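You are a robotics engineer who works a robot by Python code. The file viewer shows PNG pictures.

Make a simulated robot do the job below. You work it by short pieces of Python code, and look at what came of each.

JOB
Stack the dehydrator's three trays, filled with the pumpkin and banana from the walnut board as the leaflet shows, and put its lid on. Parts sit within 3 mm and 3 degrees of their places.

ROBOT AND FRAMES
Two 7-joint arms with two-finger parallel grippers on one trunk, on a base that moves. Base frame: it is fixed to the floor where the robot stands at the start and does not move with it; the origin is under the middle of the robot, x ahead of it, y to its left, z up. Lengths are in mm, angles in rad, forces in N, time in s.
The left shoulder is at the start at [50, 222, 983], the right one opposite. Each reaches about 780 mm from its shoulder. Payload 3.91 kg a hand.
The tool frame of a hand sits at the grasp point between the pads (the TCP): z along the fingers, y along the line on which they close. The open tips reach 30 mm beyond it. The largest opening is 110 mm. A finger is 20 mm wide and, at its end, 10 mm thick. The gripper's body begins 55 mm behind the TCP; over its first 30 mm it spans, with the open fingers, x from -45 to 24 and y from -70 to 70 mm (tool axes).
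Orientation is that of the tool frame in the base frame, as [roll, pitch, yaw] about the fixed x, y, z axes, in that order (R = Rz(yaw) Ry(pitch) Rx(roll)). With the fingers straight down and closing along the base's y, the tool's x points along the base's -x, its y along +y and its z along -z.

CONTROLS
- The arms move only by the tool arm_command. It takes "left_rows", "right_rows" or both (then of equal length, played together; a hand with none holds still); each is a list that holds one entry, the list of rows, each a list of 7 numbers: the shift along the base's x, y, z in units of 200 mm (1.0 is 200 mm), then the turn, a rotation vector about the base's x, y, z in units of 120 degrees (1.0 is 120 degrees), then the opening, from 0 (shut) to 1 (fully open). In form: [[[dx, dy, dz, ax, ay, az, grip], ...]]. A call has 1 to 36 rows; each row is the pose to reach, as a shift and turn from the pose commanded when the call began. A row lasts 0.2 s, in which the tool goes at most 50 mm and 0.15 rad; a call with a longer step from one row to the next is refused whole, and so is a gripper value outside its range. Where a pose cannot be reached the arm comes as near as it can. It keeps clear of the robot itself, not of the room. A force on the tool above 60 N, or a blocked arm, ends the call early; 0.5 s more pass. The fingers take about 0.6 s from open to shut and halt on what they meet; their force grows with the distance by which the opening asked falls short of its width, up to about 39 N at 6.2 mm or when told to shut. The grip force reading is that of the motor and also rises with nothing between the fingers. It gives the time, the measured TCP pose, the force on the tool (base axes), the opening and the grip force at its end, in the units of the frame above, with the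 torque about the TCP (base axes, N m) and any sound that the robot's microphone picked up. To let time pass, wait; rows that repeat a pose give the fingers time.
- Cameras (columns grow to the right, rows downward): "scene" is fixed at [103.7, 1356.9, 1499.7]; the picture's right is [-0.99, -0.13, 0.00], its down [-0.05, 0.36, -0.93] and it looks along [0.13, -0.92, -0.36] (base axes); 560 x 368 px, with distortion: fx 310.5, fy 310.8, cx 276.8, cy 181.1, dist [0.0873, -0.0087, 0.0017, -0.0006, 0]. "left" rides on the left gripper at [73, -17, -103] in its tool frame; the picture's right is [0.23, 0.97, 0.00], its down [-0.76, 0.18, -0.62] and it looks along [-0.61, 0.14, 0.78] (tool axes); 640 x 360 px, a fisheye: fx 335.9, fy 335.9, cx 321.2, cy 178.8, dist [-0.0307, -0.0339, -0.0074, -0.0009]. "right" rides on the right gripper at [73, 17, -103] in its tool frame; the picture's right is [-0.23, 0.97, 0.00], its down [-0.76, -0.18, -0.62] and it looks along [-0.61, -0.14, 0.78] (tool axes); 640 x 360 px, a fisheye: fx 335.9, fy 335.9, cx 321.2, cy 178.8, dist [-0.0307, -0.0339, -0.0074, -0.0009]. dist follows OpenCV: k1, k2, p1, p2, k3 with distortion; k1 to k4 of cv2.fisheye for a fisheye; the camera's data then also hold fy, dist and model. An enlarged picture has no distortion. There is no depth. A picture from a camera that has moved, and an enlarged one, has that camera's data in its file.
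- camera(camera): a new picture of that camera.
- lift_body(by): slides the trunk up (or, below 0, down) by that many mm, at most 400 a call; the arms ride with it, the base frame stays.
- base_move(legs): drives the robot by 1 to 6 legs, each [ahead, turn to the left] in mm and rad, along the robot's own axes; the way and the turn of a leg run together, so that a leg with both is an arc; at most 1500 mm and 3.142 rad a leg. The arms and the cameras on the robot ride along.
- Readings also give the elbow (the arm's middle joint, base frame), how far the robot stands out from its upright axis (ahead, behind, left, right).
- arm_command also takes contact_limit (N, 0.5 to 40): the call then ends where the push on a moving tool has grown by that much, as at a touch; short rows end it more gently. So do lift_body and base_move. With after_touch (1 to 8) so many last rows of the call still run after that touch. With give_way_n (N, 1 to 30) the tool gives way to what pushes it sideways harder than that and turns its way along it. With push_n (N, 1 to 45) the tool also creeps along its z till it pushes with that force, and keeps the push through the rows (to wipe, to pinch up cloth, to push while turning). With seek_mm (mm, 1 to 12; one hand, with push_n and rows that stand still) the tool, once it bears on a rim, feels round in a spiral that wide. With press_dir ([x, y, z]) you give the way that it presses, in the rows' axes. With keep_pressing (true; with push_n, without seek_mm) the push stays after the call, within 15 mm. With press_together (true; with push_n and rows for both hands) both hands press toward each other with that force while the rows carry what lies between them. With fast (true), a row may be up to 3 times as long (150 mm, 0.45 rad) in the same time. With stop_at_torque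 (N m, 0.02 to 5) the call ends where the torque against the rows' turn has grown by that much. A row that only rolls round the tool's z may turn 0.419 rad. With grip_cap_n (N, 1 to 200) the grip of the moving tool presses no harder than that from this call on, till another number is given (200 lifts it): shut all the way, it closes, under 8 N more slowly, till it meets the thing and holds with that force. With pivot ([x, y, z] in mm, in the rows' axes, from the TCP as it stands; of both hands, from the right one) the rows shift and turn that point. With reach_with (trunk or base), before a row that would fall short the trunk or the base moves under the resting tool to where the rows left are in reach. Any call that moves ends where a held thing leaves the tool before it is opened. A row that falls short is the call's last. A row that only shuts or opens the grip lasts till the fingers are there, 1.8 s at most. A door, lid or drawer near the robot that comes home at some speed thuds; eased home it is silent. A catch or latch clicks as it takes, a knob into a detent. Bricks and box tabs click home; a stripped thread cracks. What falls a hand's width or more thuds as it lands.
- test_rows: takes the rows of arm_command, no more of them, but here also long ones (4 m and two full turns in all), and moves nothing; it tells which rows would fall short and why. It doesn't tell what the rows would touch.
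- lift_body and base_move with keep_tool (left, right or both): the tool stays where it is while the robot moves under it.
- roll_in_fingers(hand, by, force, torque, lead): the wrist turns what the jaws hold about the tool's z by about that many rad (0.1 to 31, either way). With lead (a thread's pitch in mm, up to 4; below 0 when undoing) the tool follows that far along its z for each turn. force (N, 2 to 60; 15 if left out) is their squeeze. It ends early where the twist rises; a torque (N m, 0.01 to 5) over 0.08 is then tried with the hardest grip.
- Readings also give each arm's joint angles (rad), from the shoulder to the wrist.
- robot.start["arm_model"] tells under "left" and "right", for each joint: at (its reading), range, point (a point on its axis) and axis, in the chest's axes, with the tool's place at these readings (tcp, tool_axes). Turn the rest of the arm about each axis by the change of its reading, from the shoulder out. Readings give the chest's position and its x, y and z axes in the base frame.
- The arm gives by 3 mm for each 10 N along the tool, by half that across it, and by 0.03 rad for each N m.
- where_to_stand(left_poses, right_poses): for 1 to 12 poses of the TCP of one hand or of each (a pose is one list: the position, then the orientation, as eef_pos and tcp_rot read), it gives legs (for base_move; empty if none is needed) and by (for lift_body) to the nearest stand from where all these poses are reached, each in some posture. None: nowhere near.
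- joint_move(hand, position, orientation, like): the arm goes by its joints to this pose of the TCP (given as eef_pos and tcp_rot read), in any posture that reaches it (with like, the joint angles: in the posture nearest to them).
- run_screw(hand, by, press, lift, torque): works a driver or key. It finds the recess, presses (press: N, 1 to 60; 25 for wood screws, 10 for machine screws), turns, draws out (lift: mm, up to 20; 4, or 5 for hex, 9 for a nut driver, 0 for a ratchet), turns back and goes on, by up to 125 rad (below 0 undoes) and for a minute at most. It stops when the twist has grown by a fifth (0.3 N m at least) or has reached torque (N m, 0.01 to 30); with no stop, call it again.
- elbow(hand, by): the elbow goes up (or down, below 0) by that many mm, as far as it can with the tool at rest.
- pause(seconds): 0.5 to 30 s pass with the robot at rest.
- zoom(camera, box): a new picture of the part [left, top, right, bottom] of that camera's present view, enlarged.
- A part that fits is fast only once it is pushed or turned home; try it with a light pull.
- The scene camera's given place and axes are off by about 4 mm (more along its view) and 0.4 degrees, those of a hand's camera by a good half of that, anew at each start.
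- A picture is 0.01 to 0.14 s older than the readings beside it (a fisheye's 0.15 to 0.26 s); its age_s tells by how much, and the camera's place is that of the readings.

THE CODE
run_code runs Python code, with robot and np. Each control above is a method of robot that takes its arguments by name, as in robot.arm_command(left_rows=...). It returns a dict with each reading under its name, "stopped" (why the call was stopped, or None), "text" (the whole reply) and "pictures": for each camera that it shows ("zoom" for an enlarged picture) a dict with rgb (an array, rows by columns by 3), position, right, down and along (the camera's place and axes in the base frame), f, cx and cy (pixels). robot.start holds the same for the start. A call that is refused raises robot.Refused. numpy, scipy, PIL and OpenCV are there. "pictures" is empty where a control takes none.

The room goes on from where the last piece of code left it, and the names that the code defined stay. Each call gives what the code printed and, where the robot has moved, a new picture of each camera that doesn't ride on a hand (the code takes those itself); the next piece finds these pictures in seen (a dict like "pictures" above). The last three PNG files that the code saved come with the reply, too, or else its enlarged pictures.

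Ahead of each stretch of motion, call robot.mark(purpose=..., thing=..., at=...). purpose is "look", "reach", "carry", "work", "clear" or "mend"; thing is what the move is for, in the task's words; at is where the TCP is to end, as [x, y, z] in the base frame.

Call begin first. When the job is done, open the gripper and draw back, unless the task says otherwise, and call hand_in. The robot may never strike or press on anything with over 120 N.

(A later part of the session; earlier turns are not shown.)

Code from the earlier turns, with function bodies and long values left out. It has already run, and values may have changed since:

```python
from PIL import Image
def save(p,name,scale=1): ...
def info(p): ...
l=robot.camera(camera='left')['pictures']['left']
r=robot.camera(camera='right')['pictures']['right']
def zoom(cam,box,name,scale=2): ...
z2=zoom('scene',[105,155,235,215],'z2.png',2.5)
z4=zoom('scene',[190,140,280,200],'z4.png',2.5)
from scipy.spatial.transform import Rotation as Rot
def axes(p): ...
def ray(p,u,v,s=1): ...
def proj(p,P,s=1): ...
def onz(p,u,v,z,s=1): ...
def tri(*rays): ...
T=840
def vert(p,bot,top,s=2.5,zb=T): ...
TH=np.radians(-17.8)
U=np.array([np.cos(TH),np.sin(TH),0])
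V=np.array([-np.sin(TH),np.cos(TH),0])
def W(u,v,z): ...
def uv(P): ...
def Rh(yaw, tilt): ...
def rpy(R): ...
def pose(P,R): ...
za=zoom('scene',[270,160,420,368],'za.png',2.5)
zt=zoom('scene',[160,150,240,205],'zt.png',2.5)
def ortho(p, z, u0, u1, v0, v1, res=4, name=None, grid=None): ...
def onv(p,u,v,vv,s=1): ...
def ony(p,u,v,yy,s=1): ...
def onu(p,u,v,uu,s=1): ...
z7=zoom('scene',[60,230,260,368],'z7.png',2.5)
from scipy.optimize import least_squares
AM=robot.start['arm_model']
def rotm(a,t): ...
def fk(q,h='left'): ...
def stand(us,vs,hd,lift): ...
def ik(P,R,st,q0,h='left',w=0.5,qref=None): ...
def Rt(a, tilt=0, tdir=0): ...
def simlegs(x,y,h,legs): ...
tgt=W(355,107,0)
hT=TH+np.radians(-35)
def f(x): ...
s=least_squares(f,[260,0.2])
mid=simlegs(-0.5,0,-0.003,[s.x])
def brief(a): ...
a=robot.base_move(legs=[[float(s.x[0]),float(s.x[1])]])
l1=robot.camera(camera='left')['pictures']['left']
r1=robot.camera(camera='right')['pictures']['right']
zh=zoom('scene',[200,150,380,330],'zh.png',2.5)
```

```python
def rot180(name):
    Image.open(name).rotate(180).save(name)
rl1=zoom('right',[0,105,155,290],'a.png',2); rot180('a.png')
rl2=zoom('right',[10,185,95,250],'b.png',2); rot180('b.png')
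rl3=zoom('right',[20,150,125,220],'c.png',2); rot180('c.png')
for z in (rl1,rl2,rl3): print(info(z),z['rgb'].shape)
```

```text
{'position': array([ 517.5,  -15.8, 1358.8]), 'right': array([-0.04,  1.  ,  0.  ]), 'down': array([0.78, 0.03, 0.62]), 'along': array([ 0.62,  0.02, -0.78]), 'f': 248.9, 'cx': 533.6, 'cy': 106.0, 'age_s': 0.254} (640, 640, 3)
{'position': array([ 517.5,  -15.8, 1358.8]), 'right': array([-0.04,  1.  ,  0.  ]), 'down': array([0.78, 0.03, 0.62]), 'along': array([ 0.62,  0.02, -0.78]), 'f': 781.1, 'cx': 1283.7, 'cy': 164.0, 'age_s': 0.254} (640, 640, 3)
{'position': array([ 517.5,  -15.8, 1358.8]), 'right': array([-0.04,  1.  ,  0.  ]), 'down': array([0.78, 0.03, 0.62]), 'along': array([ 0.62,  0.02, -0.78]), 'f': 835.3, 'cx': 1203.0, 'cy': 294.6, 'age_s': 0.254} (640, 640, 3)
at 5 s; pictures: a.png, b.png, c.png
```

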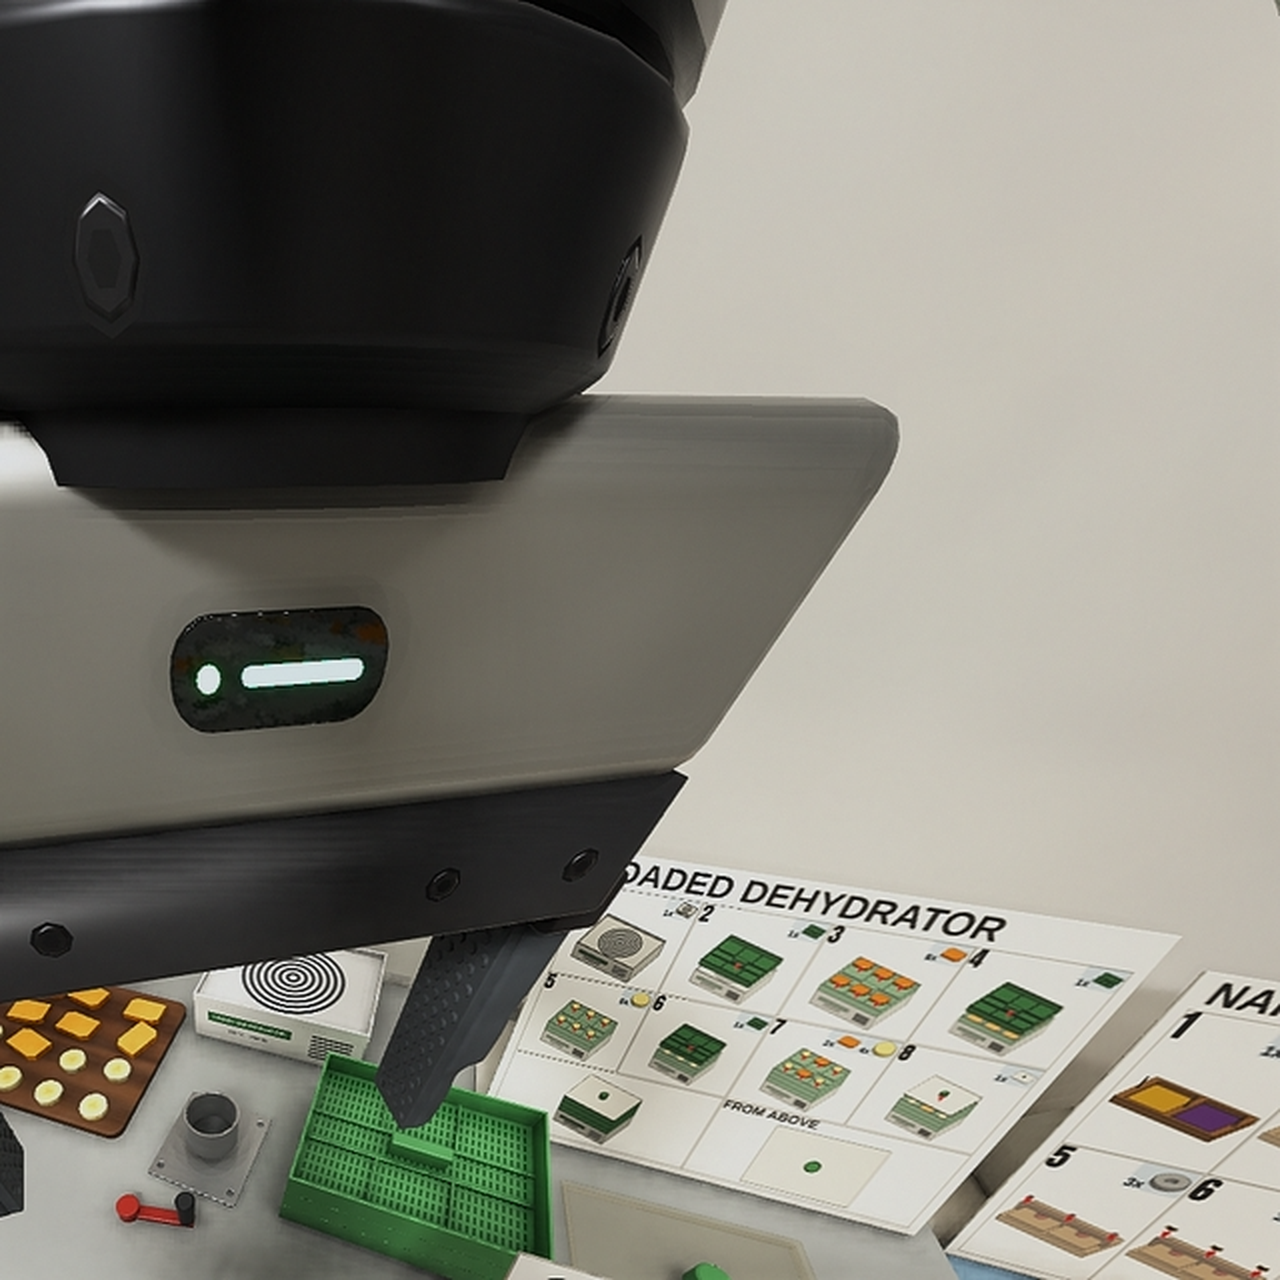

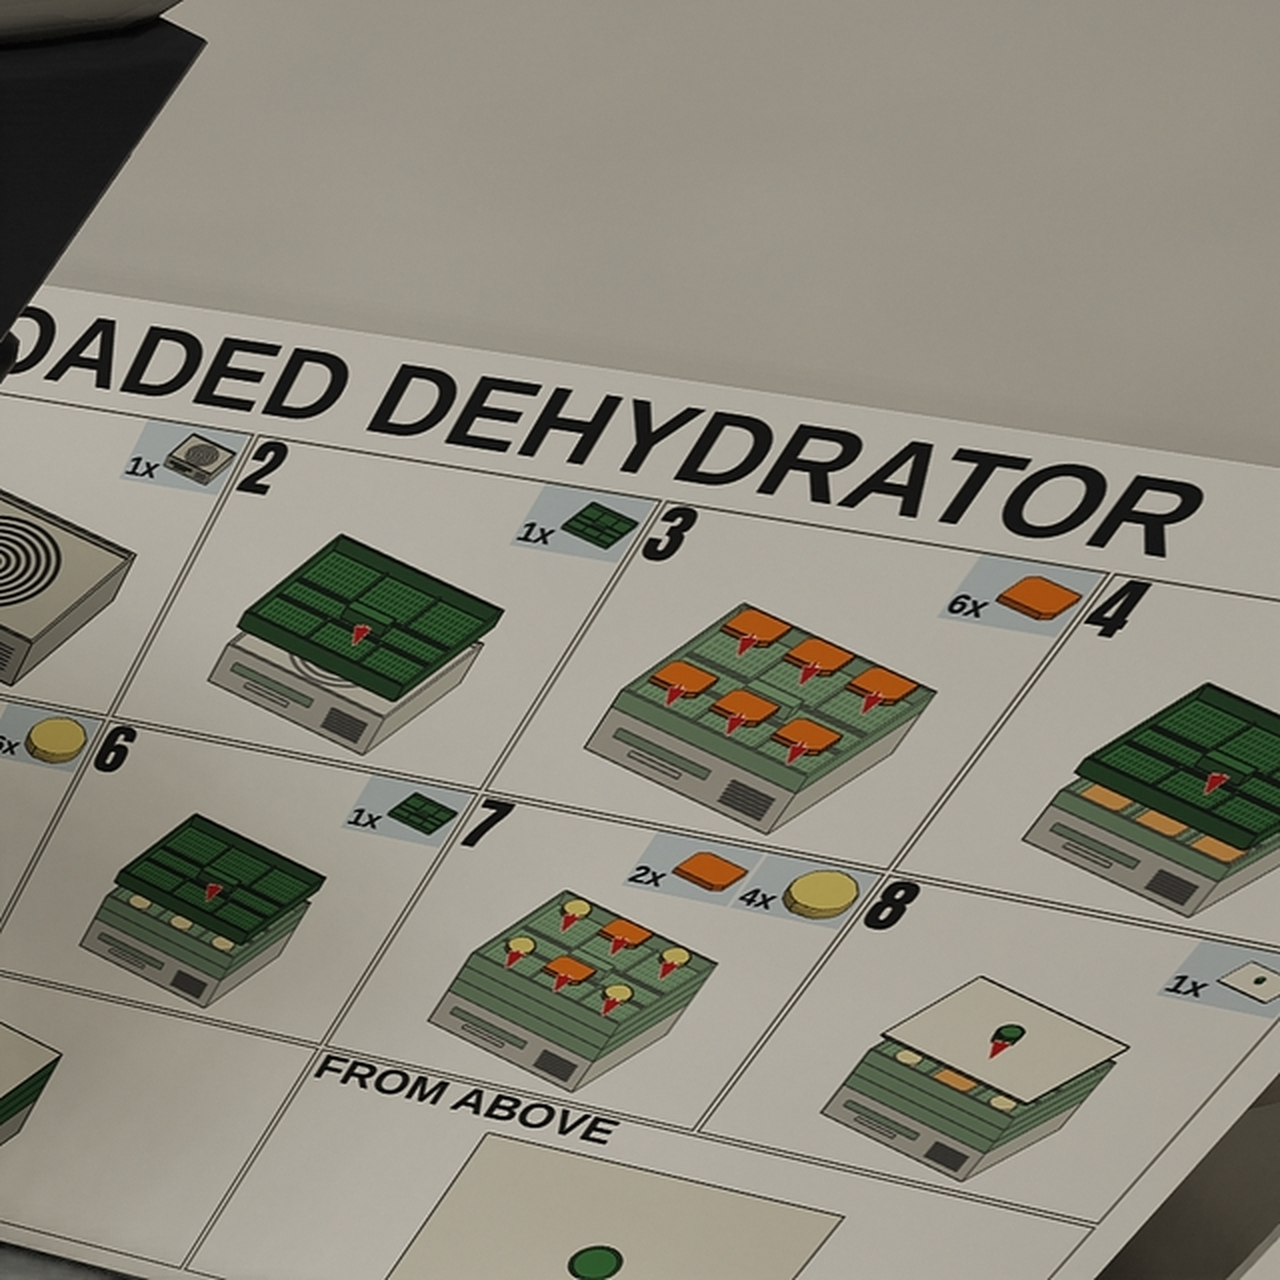

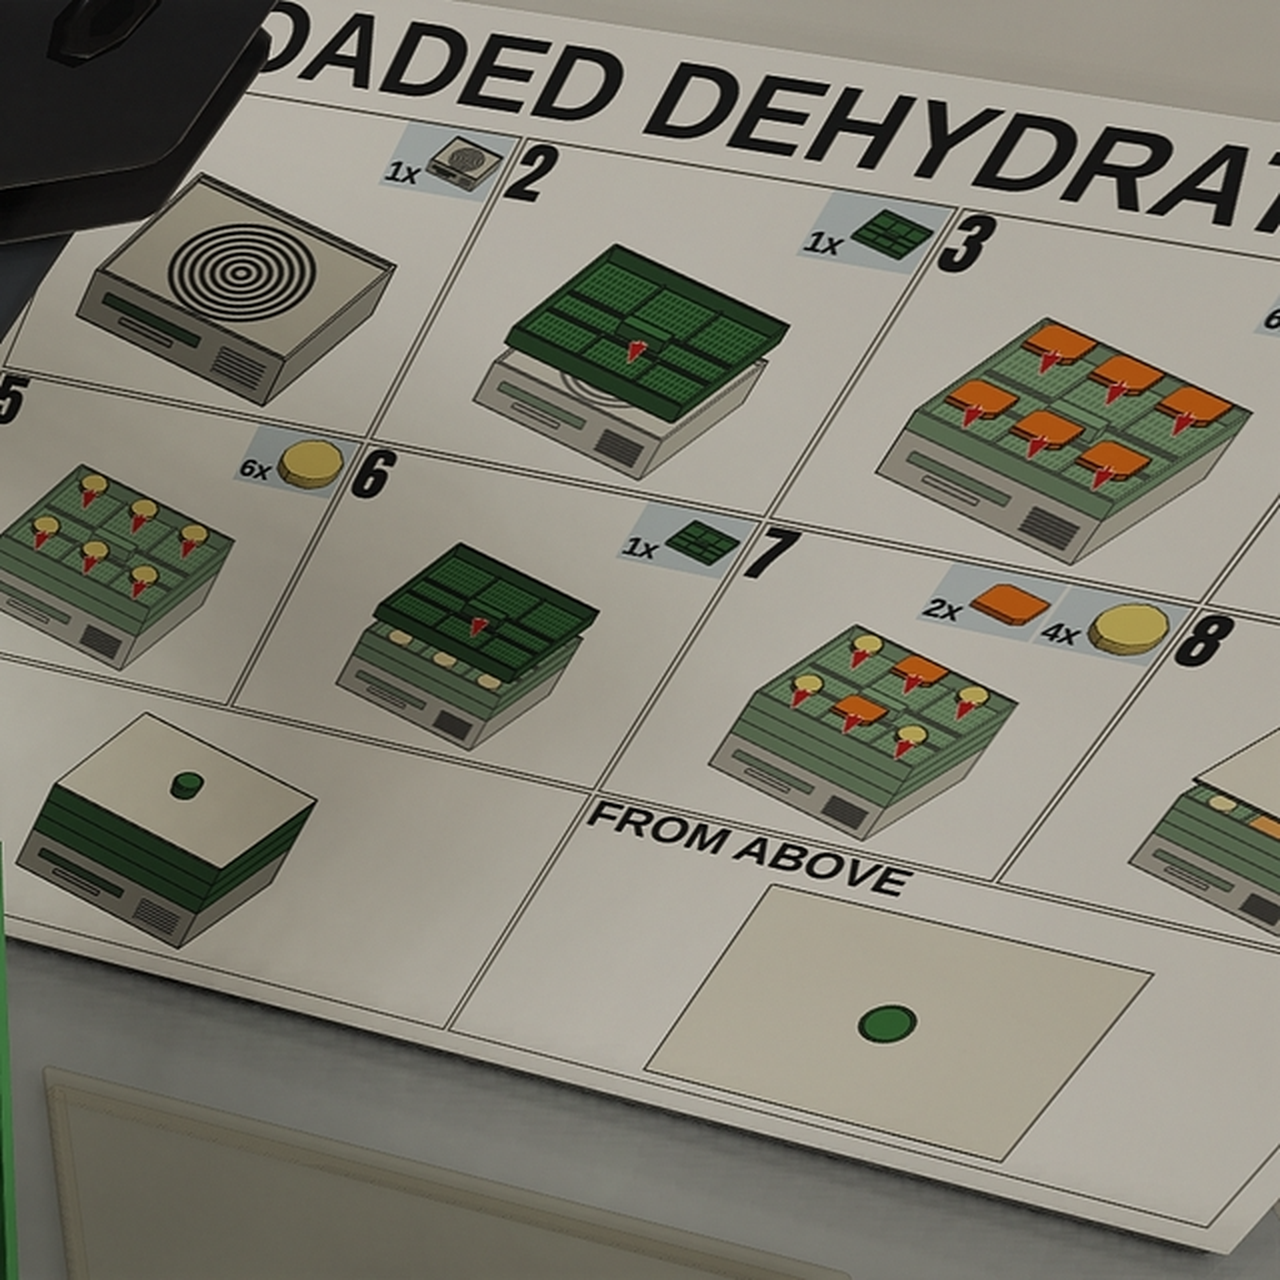

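```python
rt1=zoom('right',[115,45,285,195],'a.png',2)
rb1=zoom('right',[200,175,345,260],'b.png',2)
rd1=zoom('right',[35,50,135,120],'c.png',2)
rbo1=robot.zoom(camera='right',box=[335,125,490,235])['pictures']['zoom']
lbo1=robot.zoom(camera='left',box=[160,110,305,220])['pictures']['zoom']
lb1=robot.zoom(camera='left',box=[35,95,125,185])['pictures']['zoom']
lt1=robot.zoom(camera='left',box=[15,0,125,110])['pictures']['zoom']
for z in (rt1,rb1,rd1): print(info(z),z['rgb'].shape)
```

```text
{'position': array([ 517.5,  -15.8, 1358.8]), 'right': array([-0.04,  1.  ,  0.  ]), 'down': array([0.78, 0.03, 0.62]), 'along': array([ 0.62,  0.02, -0.78]), 'f': 941.2, 'cx': 741.6, 'cy': 533.9, 'age_s': 0.254} (640, 640, 3)
{'position': array([ 517.5,  -15.8, 1358.8]), 'right': array([-0.04,  1.  ,  0.  ]), 'down': array([0.78, 0.03, 0.62]), 'along': array([ 0.62,  0.02, -0.78]), 'f': 1388.1, 'cx': 539.4, 'cy': 147.4, 'age_s': 0.254} (640, 640, 3)
{'position': array([ 517.5,  -15.8, 1358.8]), 'right': array([-0.04,  1.  ,  0.  ]), 'down': array([0.78, 0.03, 0.62]), 'along': array([ 0.62,  0.02, -0.78]), 'f': 784.9, 'cx': 1141.3, 'cy': 655.8, 'age_s': 0.254} (640, 640, 3)
at 5 s; pictures: a.png, b.png, c.png
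```

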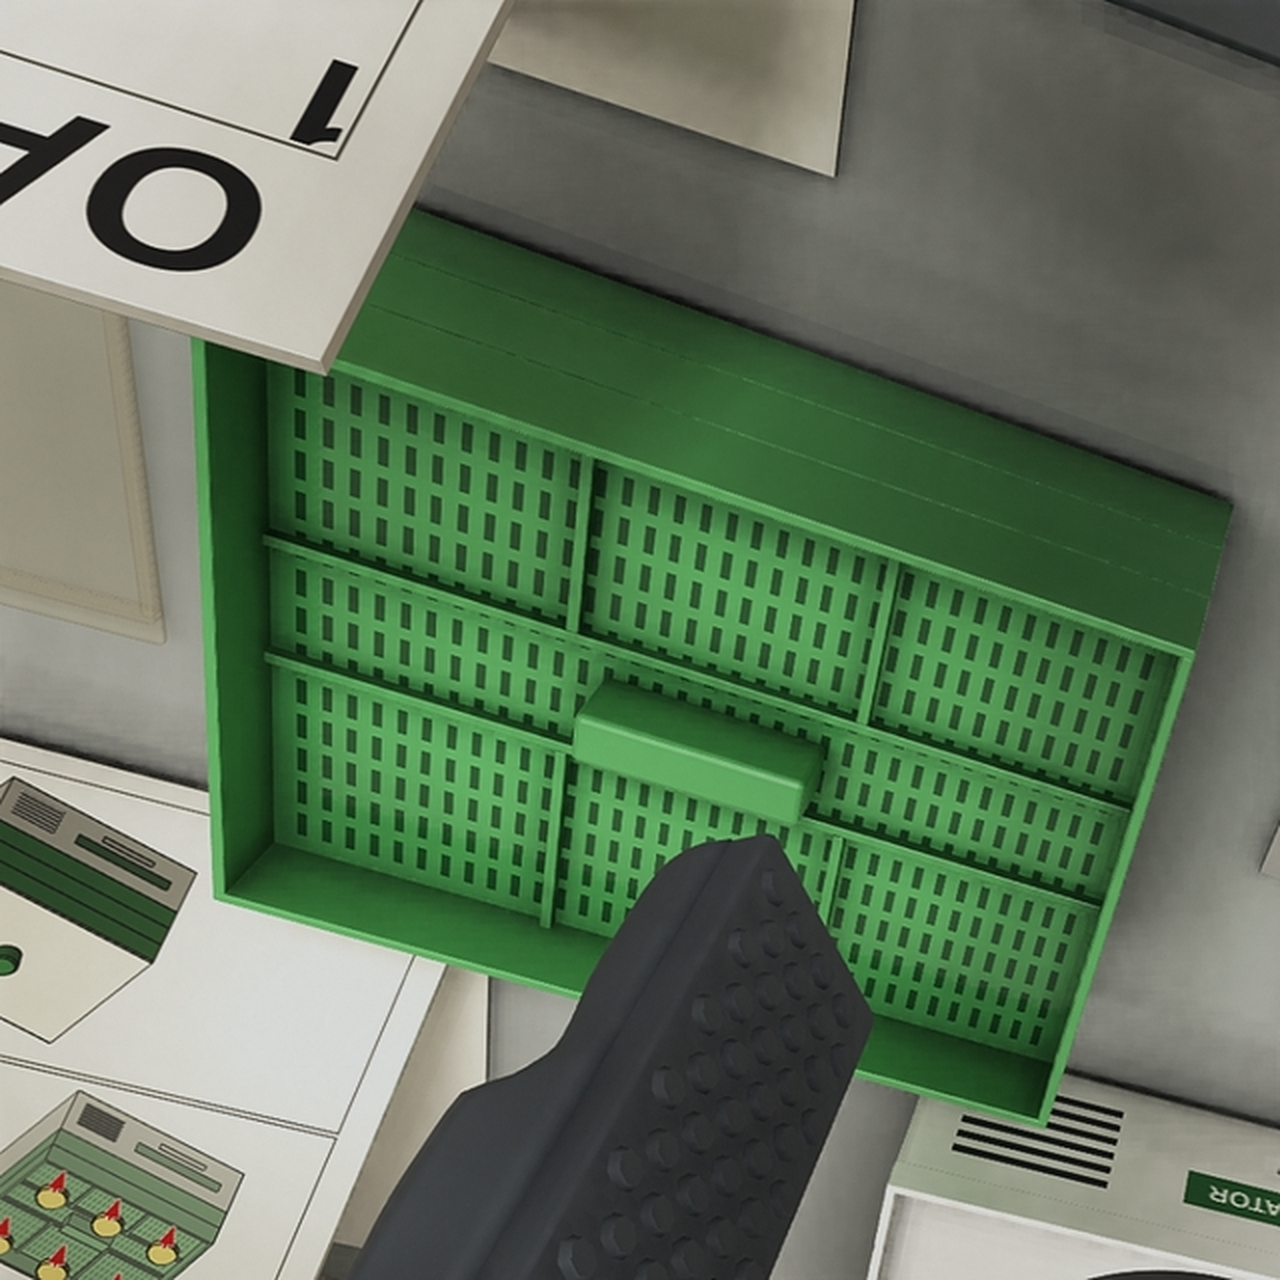

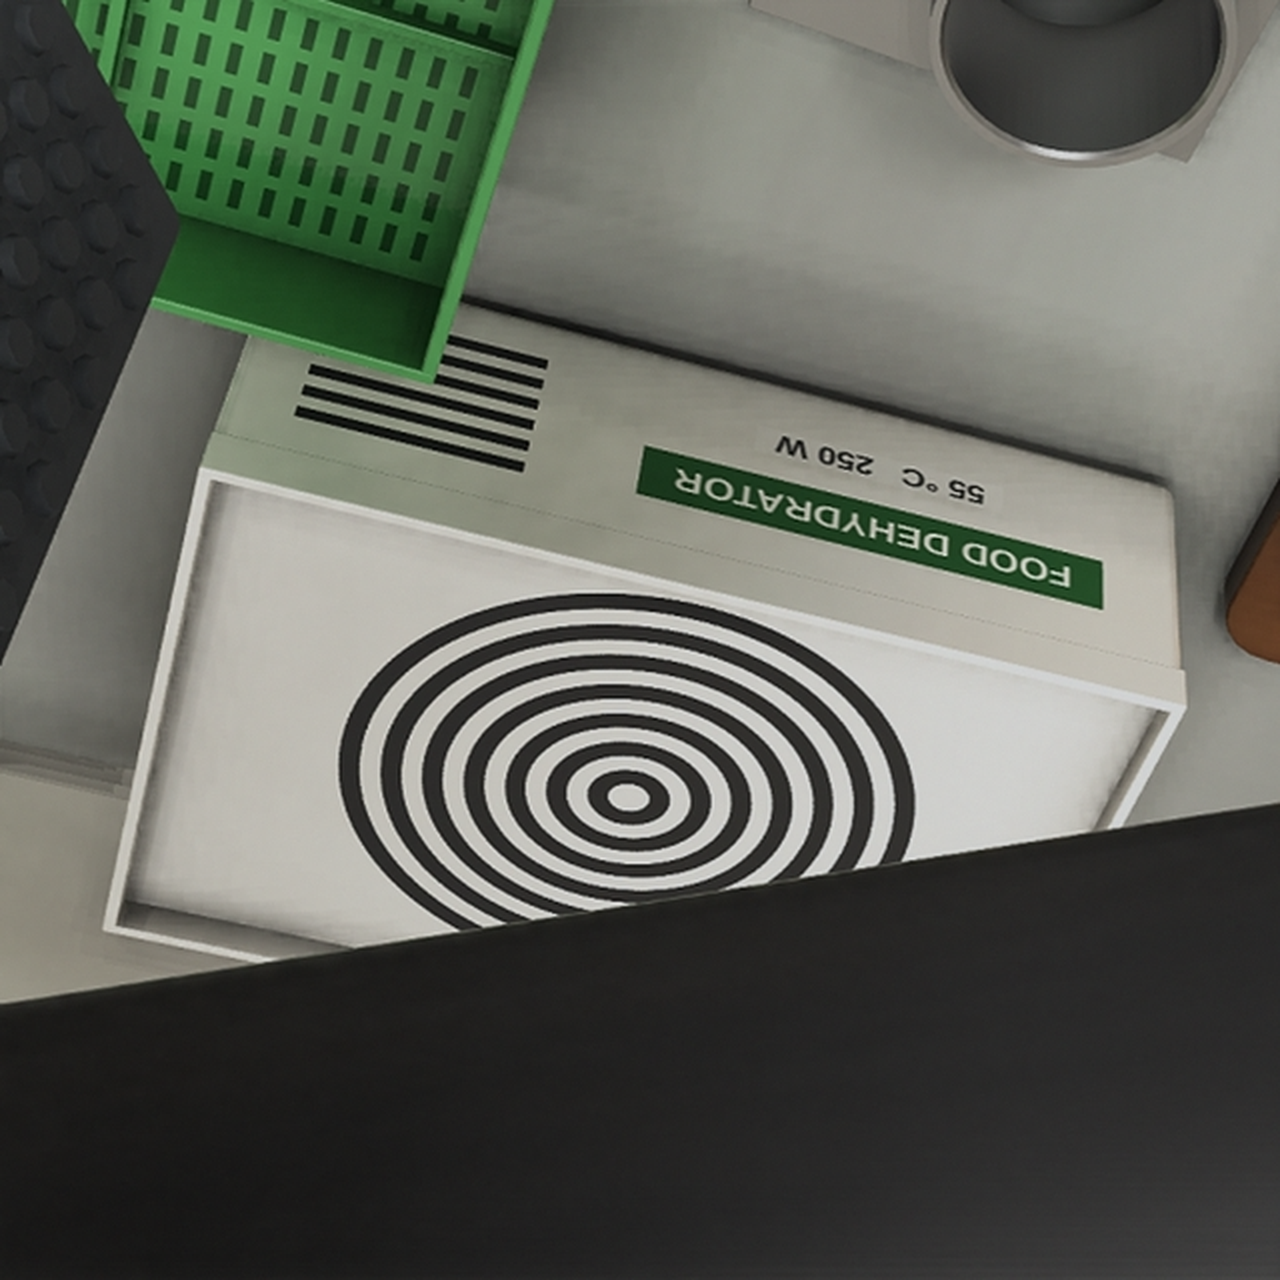

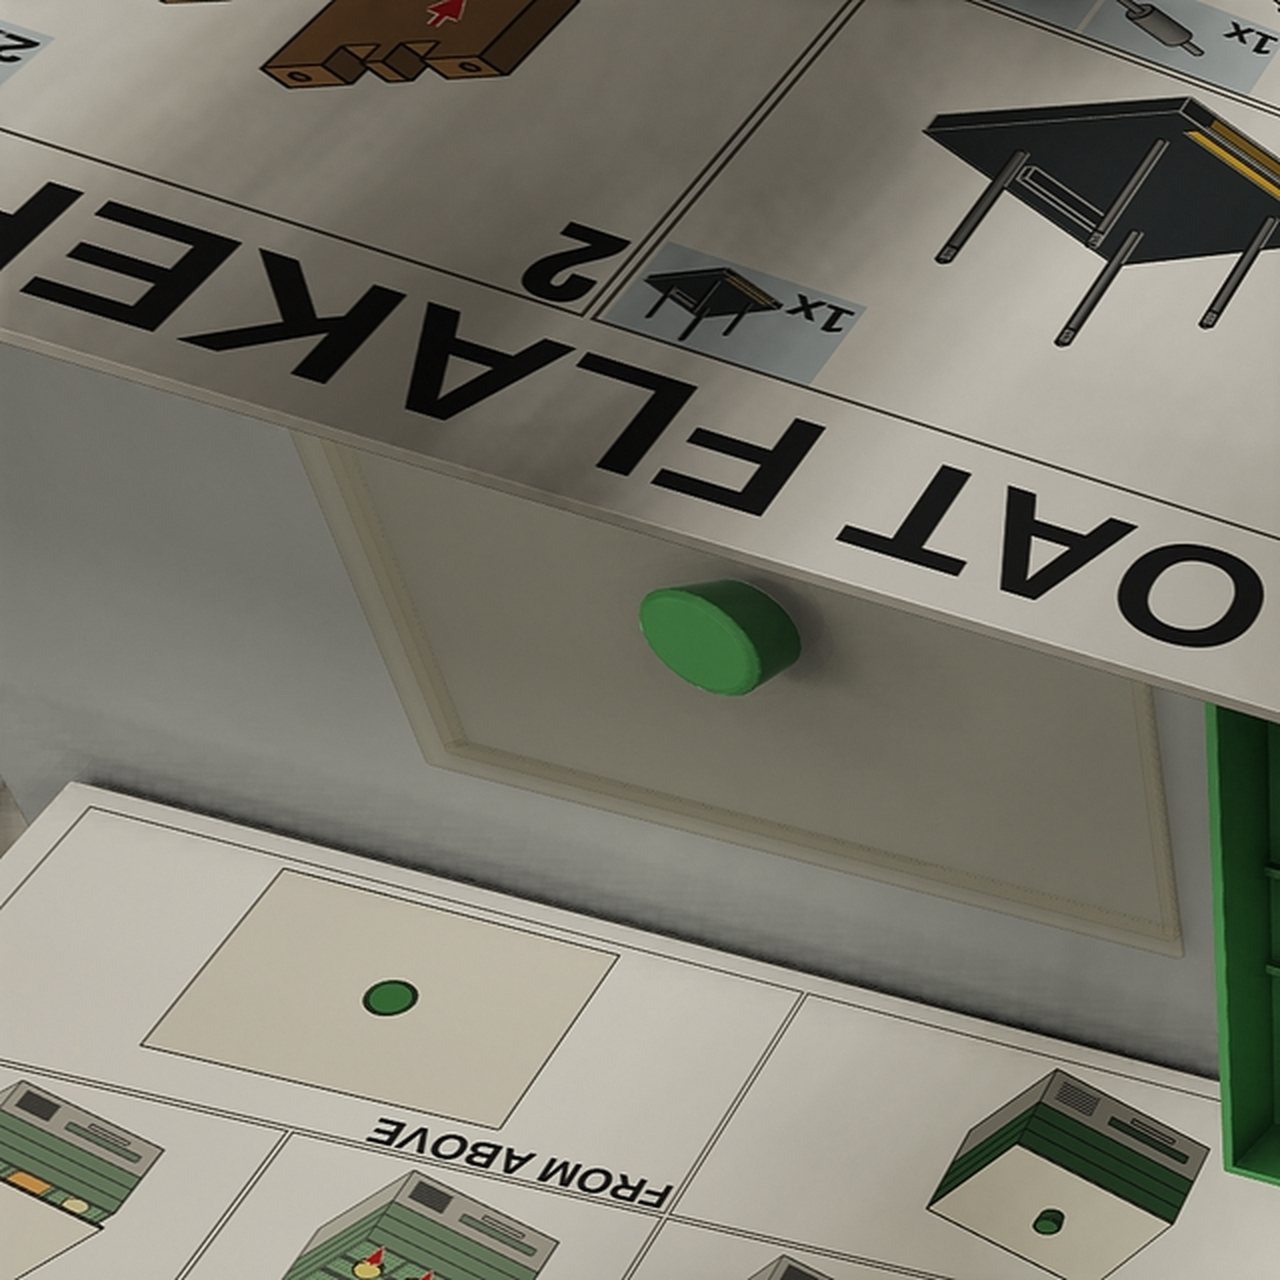

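```python
def tr(*a):
    X,e=tri(*[ray(*x) for x in a]); return uv(X),e
print('tray FL',tr((rt1,1193,653,2),(zt,640,483,2.5)))
print('tray BL',tr((rt1,1046,1125,2),(zt,252,401,2.5)))
print('tray BR',tr((rt1,215,898,2),(zt,705,222,2.5)))
print('tray FL bottom',tr((rt1,1233,505,2),(zt,665,750,2.5)))
print('base FL',tr((rb1,1186,708,2),(z2,350,478,2.5)))
print('base FR',tr((rb1,199,467,2),(z2,699,333,2.5)))
print('base BR',tr((rb1,103,931,2),(z2,467,289,2.5)))
print('base ctr',tr((rb1,629,797,2),(z2,413,390,2.5)))
print('knob top',tr((rd1,694,641,2),(zt,1186,294,2.5)))
print('oat top corner',tr((rt1,321,361,2),(z4,512,50,2.5)))
print('lid BR',tr((rd1,428,764,2),(zt,1170,245,2.5)))
s3=robot.zoom(camera='right',box=[18,192,48,222])['pictures']['zoom']
s7=robot.zoom(camera='right',box=[28,158,58,188])['pictures']['zoom']
save(s3,'a.png',2); rot180('a.png'); save(s7,'b.png',2); rot180('b.png')
# robot body now
def torob(P,x,y,h):
    c,s=np.cos(h),np.sin(h); return np.array([c*(P[0]-x)+s*(P[1]-y),-s*(P[0]-x)+c*(P[1]-y),P[2]])
def onroby(p,u,v,yy,xyh,s=2.5):
    o,d=ray(p,u,v,s); a=torob(o,*xyh); b=torob(o+d,*xyh)-a; return a+b*(yy-a[1])/b[1]
xyh=(253,34,0.266)
for nm,q,yy in [('cyl bottom',(637,225),40),('cyl front',(582,205),0),('hip',(792,500),185),('knee',(530,813),185),('thigh top',(722,470),185),('thigh yellow',(645,545),150),('shoulder bottom',(660,195),260)]:
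    print(nm,onroby(zh,*q,yy,xyh))
```

```text
tray FL (array([710.82, 144.24, 933.87]), [5.6, 5.6])
tray BL (array([867.89, 141.59, 937.09]), [6.1, 6.1])
tray BR (array([870.03, -85.77, 930.36]), [7.1, 7.1])
tray FL bottom (array([710.25, 144.62, 843.81]), [4.8, 4.8])
base FL (array([920.27, 321.5 , 921.62]), [6.0, 6.0])
base FR (array([924.56,  99.88, 918.47]), [6.8, 6.8])
base BR (array([1079.82,  102.05,  921.41]), [7.9, 7.9])
base ctr (array([1000.74,  211.86,  913.8 ]), [6.2, 6.2])
knob top (array([ 787.11, -266.45,  857.42]), [3.9, 3.9])
oat top corner (array([ 622.  ,   22.47, 1102.92]), [6.2, 6.2])
lid BR (array([ 876.74, -383.1 ,  830.49]), [6.0, 6.0])
cyl bottom [ 31.82  40.   945.89]
cyl front [ 75.4    0.   950.47]
hip [-79.03 185.   752.55]
knee [146.09 185.   449.7 ]
thigh top [-19.2  185.   786.27]
thigh yellow [ 39.45 150.   695.27]
shoulder bottom [  44.99  260.   1063.68]
at 5 s; pictures: a.png, b.png
```

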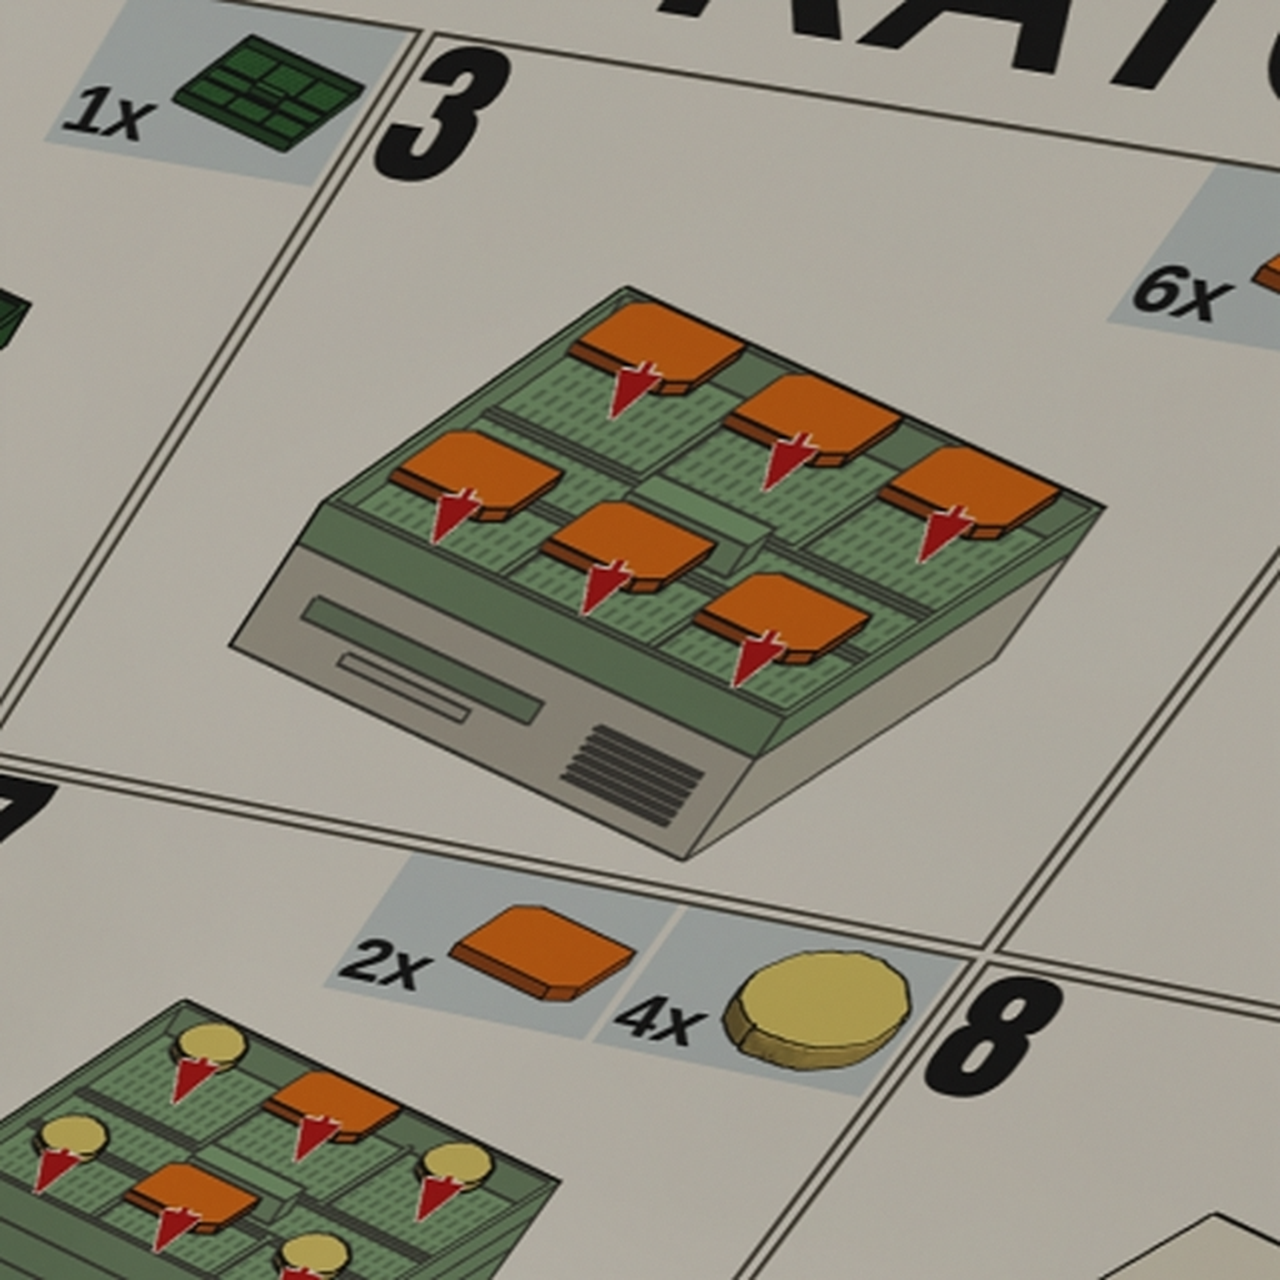

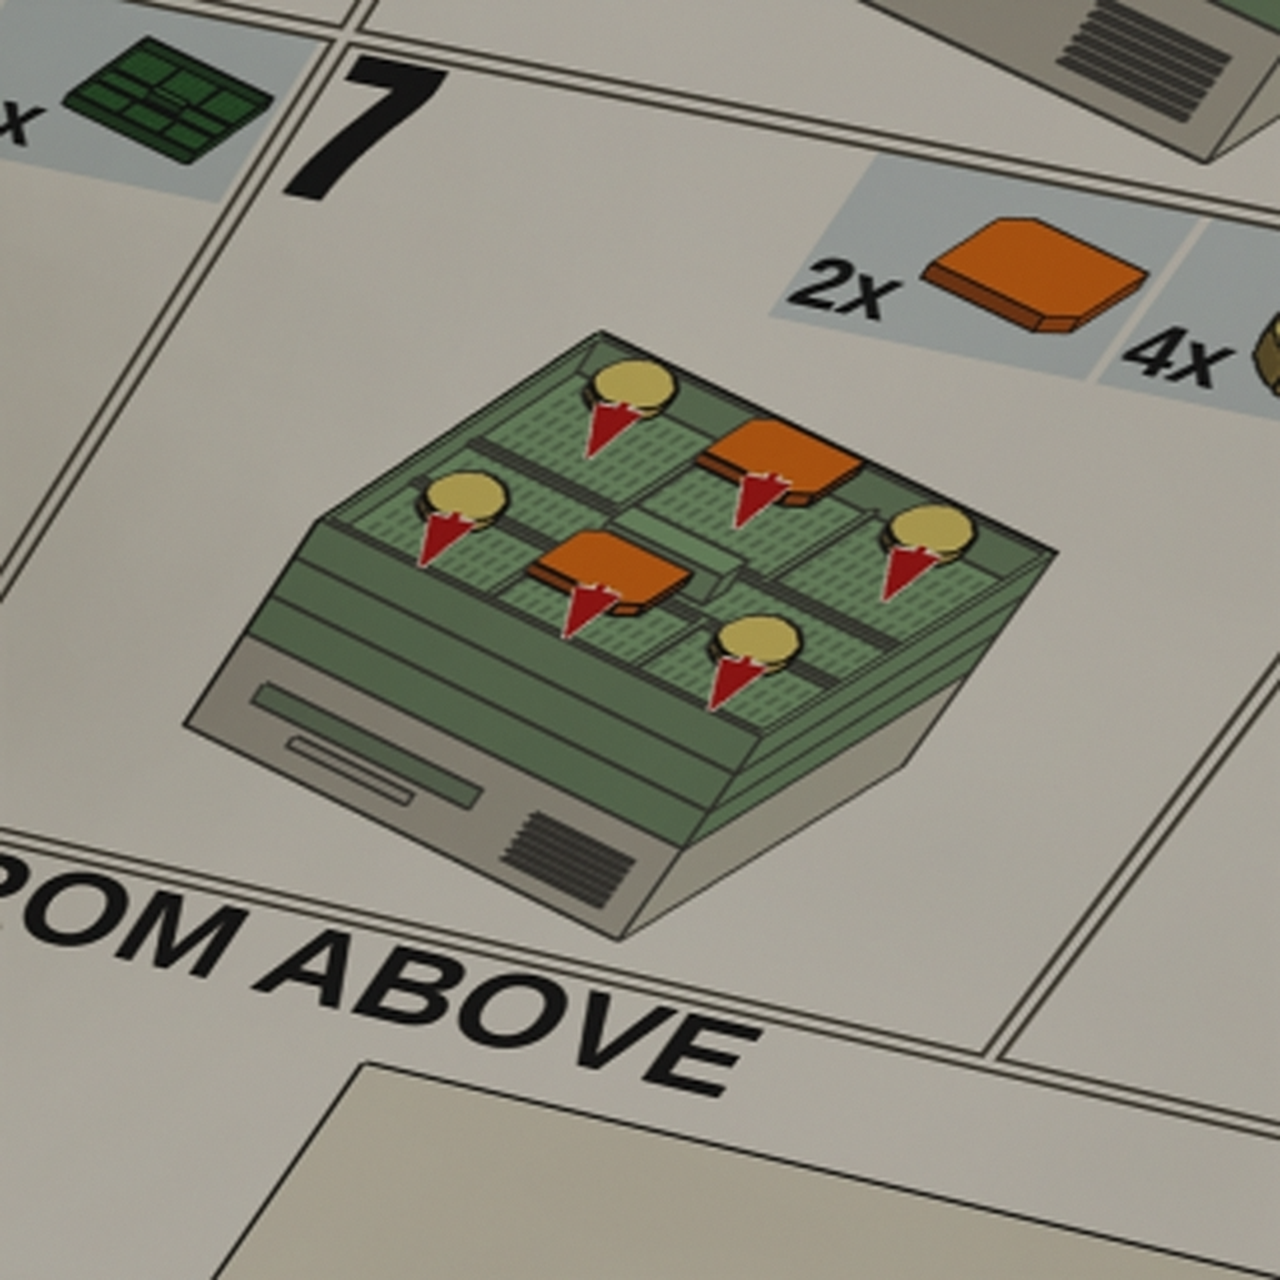

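```python
for yy in (60,80,100,120):
    print(yy,'label',onroby(za,753,200,yy,(-1,0,-0.003)),onroby(zh,768,127,yy,xyh))
for yy in (150,185,220):
    print(yy,'hip',onroby(za,797,500,yy,(-1,0,-0.003)),onroby(zh,792,500,yy,xyh))
    print(yy,'knee',onroby(za,492,673,yy,(-1,0,-0.003)),onroby(zh,530,813,yy,xyh))
for yy in (-90,-120,-150):
    print(yy,'rknee',onroby(za,503,533,yy,(-1,0,-0.003)),onroby(zh,515,648,yy,xyh))
    print(yy,'rwheel',onroby(za,697,737,yy,(-1,0,-0.003)),onroby(zh,684,881,yy,xyh))
zh2=zoom('scene',[230,200,350,368],'a.png',2.5)
zh3=zoom('scene',[260,180,340,260],'b.png',2.5)
```

```text
60 label [-74.2   60.   905.14] [ -76.43   60.   1037.88]
80 label [-71.5   80.   914.31] [ -71.97   80.   1045.24]
100 label [-68.81 100.   923.47] [ -67.5   100.   1052.59]
120 label [-66.11 120.   932.64] [ -63.04  120.   1059.95]
150 hip [-133.2   150.    624.23] [-87.78 150.   729.42]
150 knee [161.94 150.   368.95] [144.3  150.   417.19]
185 hip [-126.42  185.    649.61] [-79.03 185.   752.55]
185 knee [160.16 185.   401.73] [146.09 185.   449.7 ]
220 hip [-119.64  220.    674.99] [-70.28 220.   775.68]
220 knee [158.39 220.   434.52] [147.87 220.   482.2 ]
-90 rknee [165.99 -90.   365.29] [142.77 -90.   414.71]
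-90 rwheel [-91.74 -90.    73.74] [-40.37 -90.    75.35]
-120 rknee [ 167.35 -120.    341.77] [ 141.47 -120.    391.55]
-120 rwheel [ -95.73 -120.     44.18] [ -45.58 -120.     44.96]
-150 rknee [ 168.7  -150.    318.26] [ 140.16 -150.    368.39]
-150 rwheel [ -99.72 -150.     14.62] [ -50.79 -150.     14.56]
at 5 s; pictures: a.png, b.png
```

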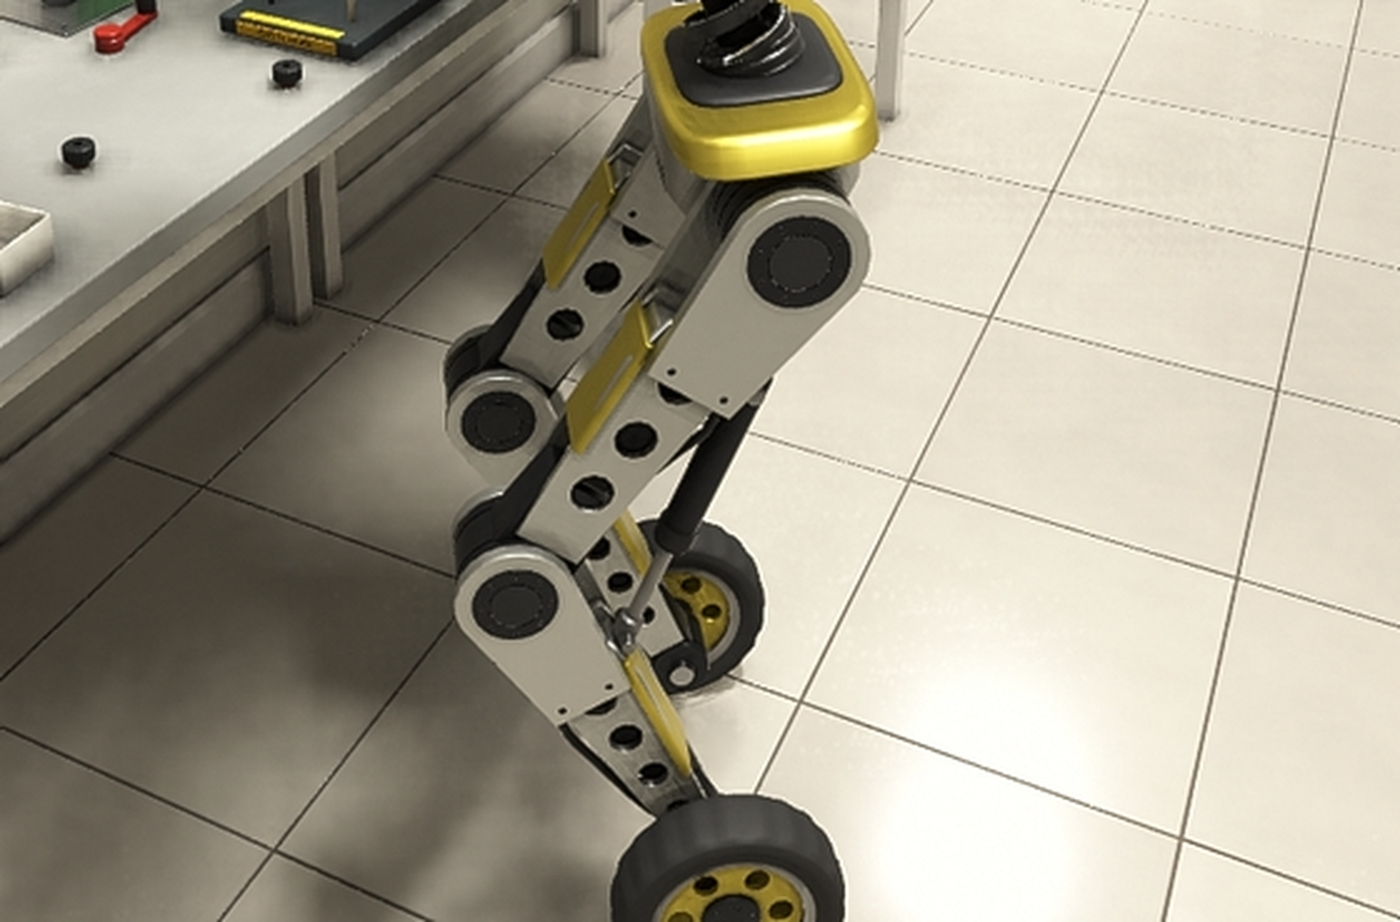

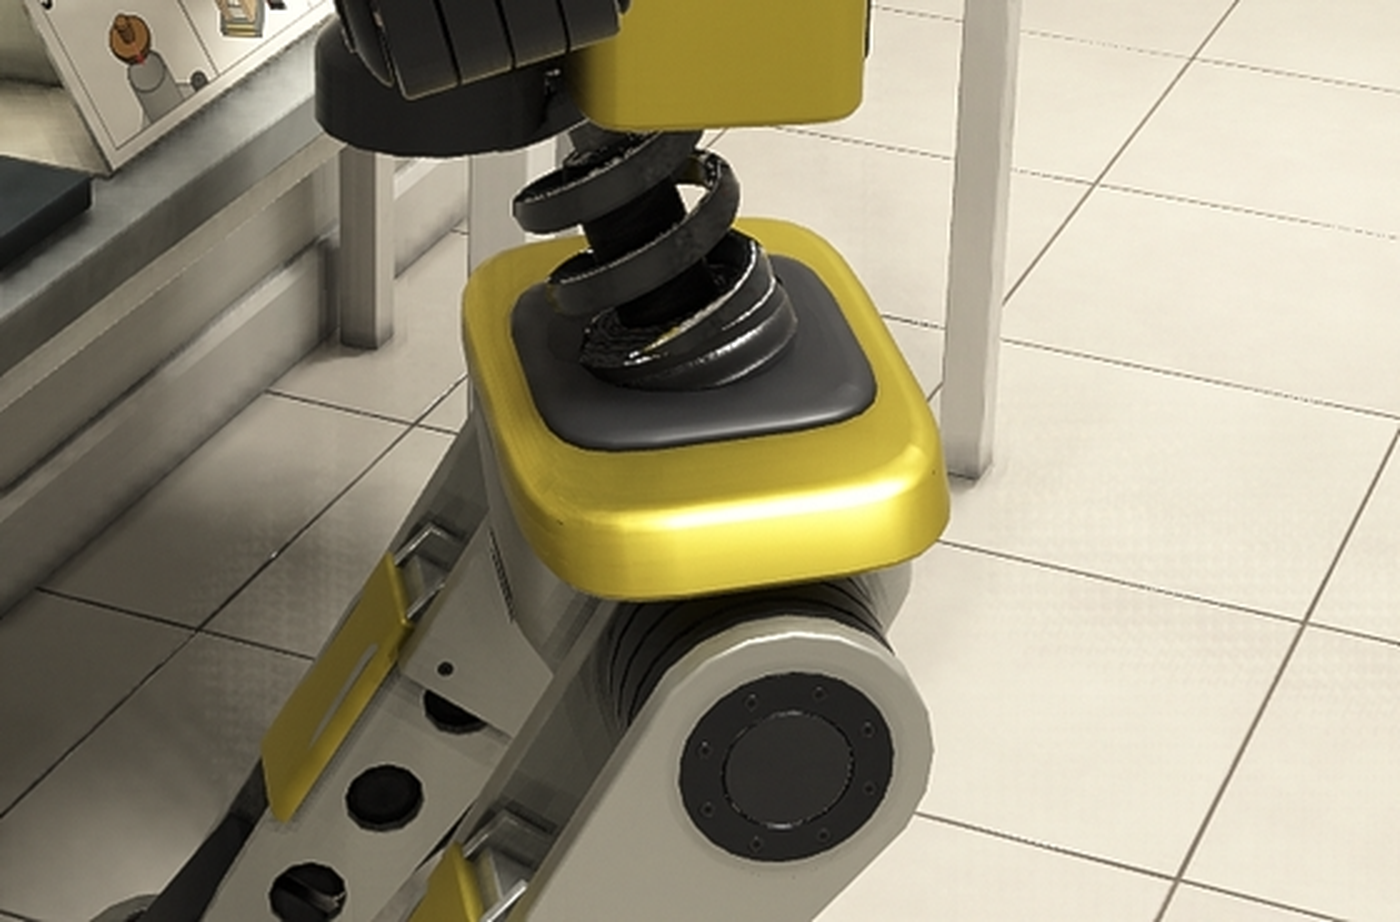

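```python
for zz in (862,868): print('knob',uv(onz(rd1,694,641,zz,2)))
print('lid',uv(onz(rd1,428,764,848,2)),uv(onz(rd1,1182,955,848,2)))
for zz in (930,935,940): print(zz,[uv(onz(rt1,*q,zz,2)) for q in [(1193,653),(1046,1125),(215,898)]])
for zz in (910,915,920): print(zz,[uv(onz(rb1,*q,zz,2)) for q in [(1186,708),(199,467),(103,931)]])
print('tray bottom',uv(onz(rt1,1233,505,845,2)))
a1=ortho(rbo1,862,720,980,320,700,3,'a.png',20)
a2=ortho(lbo1,862,720,980,320,700,3,'b.png',20)
for q in [(810,0),(980,85),(1170,143)]: print('edge r1',uv(onz(r1,*q,T,2)))
for q in [(597,0),(745,150),(870,290)]: print('edge l1',uv(onz(l1,*q,T,2)))
```

```text
knob [ 787.76 -260.61  862.  ]
knob [ 784.25 -255.73  868.  ]
lid [ 869.23 -362.74  848.  ] [ 859.13 -137.19  848.  ]
930 [array([718.39, 147.  , 930.  ]), array([881.83, 143.99, 930.  ]), array([878.61, -84.28, 930.  ])]
935 [array([715.82, 146.96, 935.  ]), array([877.35, 143.98, 935.  ]), array([874.17, -81.63, 935.  ])]
940 [array([713.24, 146.91, 940.  ]), array([872.87, 143.97, 940.  ]), array([869.72, -78.98, 940.  ])]
910 [array([939.68, 330.1 , 910.  ]), array([941.74, 101.25, 910.  ]), array([1108.05,  102.81,  910.  ])]
915 [array([934.75, 328.01, 915.  ]), array([936.79, 101.72, 915.  ]), array([1101.25,  103.26,  915.  ])]
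920 [array([929.83, 325.93, 920.  ]), array([931.84, 102.18, 920.  ]), array([1094.44,  103.71,  920.  ])]
tray bottom [714.3  147.04 845.  ]
edge r1 [511.74 284.94 840.  ]
edge r1 [507.13 453.03 840.  ]
edge r1 [424.46 707.19 840.  ]
edge l1 [433.94 379.31 840.  ]
edge l1 [435.91 573.95 840.  ]
edge l1 [433.44 787.9  840.  ]
at 5 s; pictures: a.png, b.png
```

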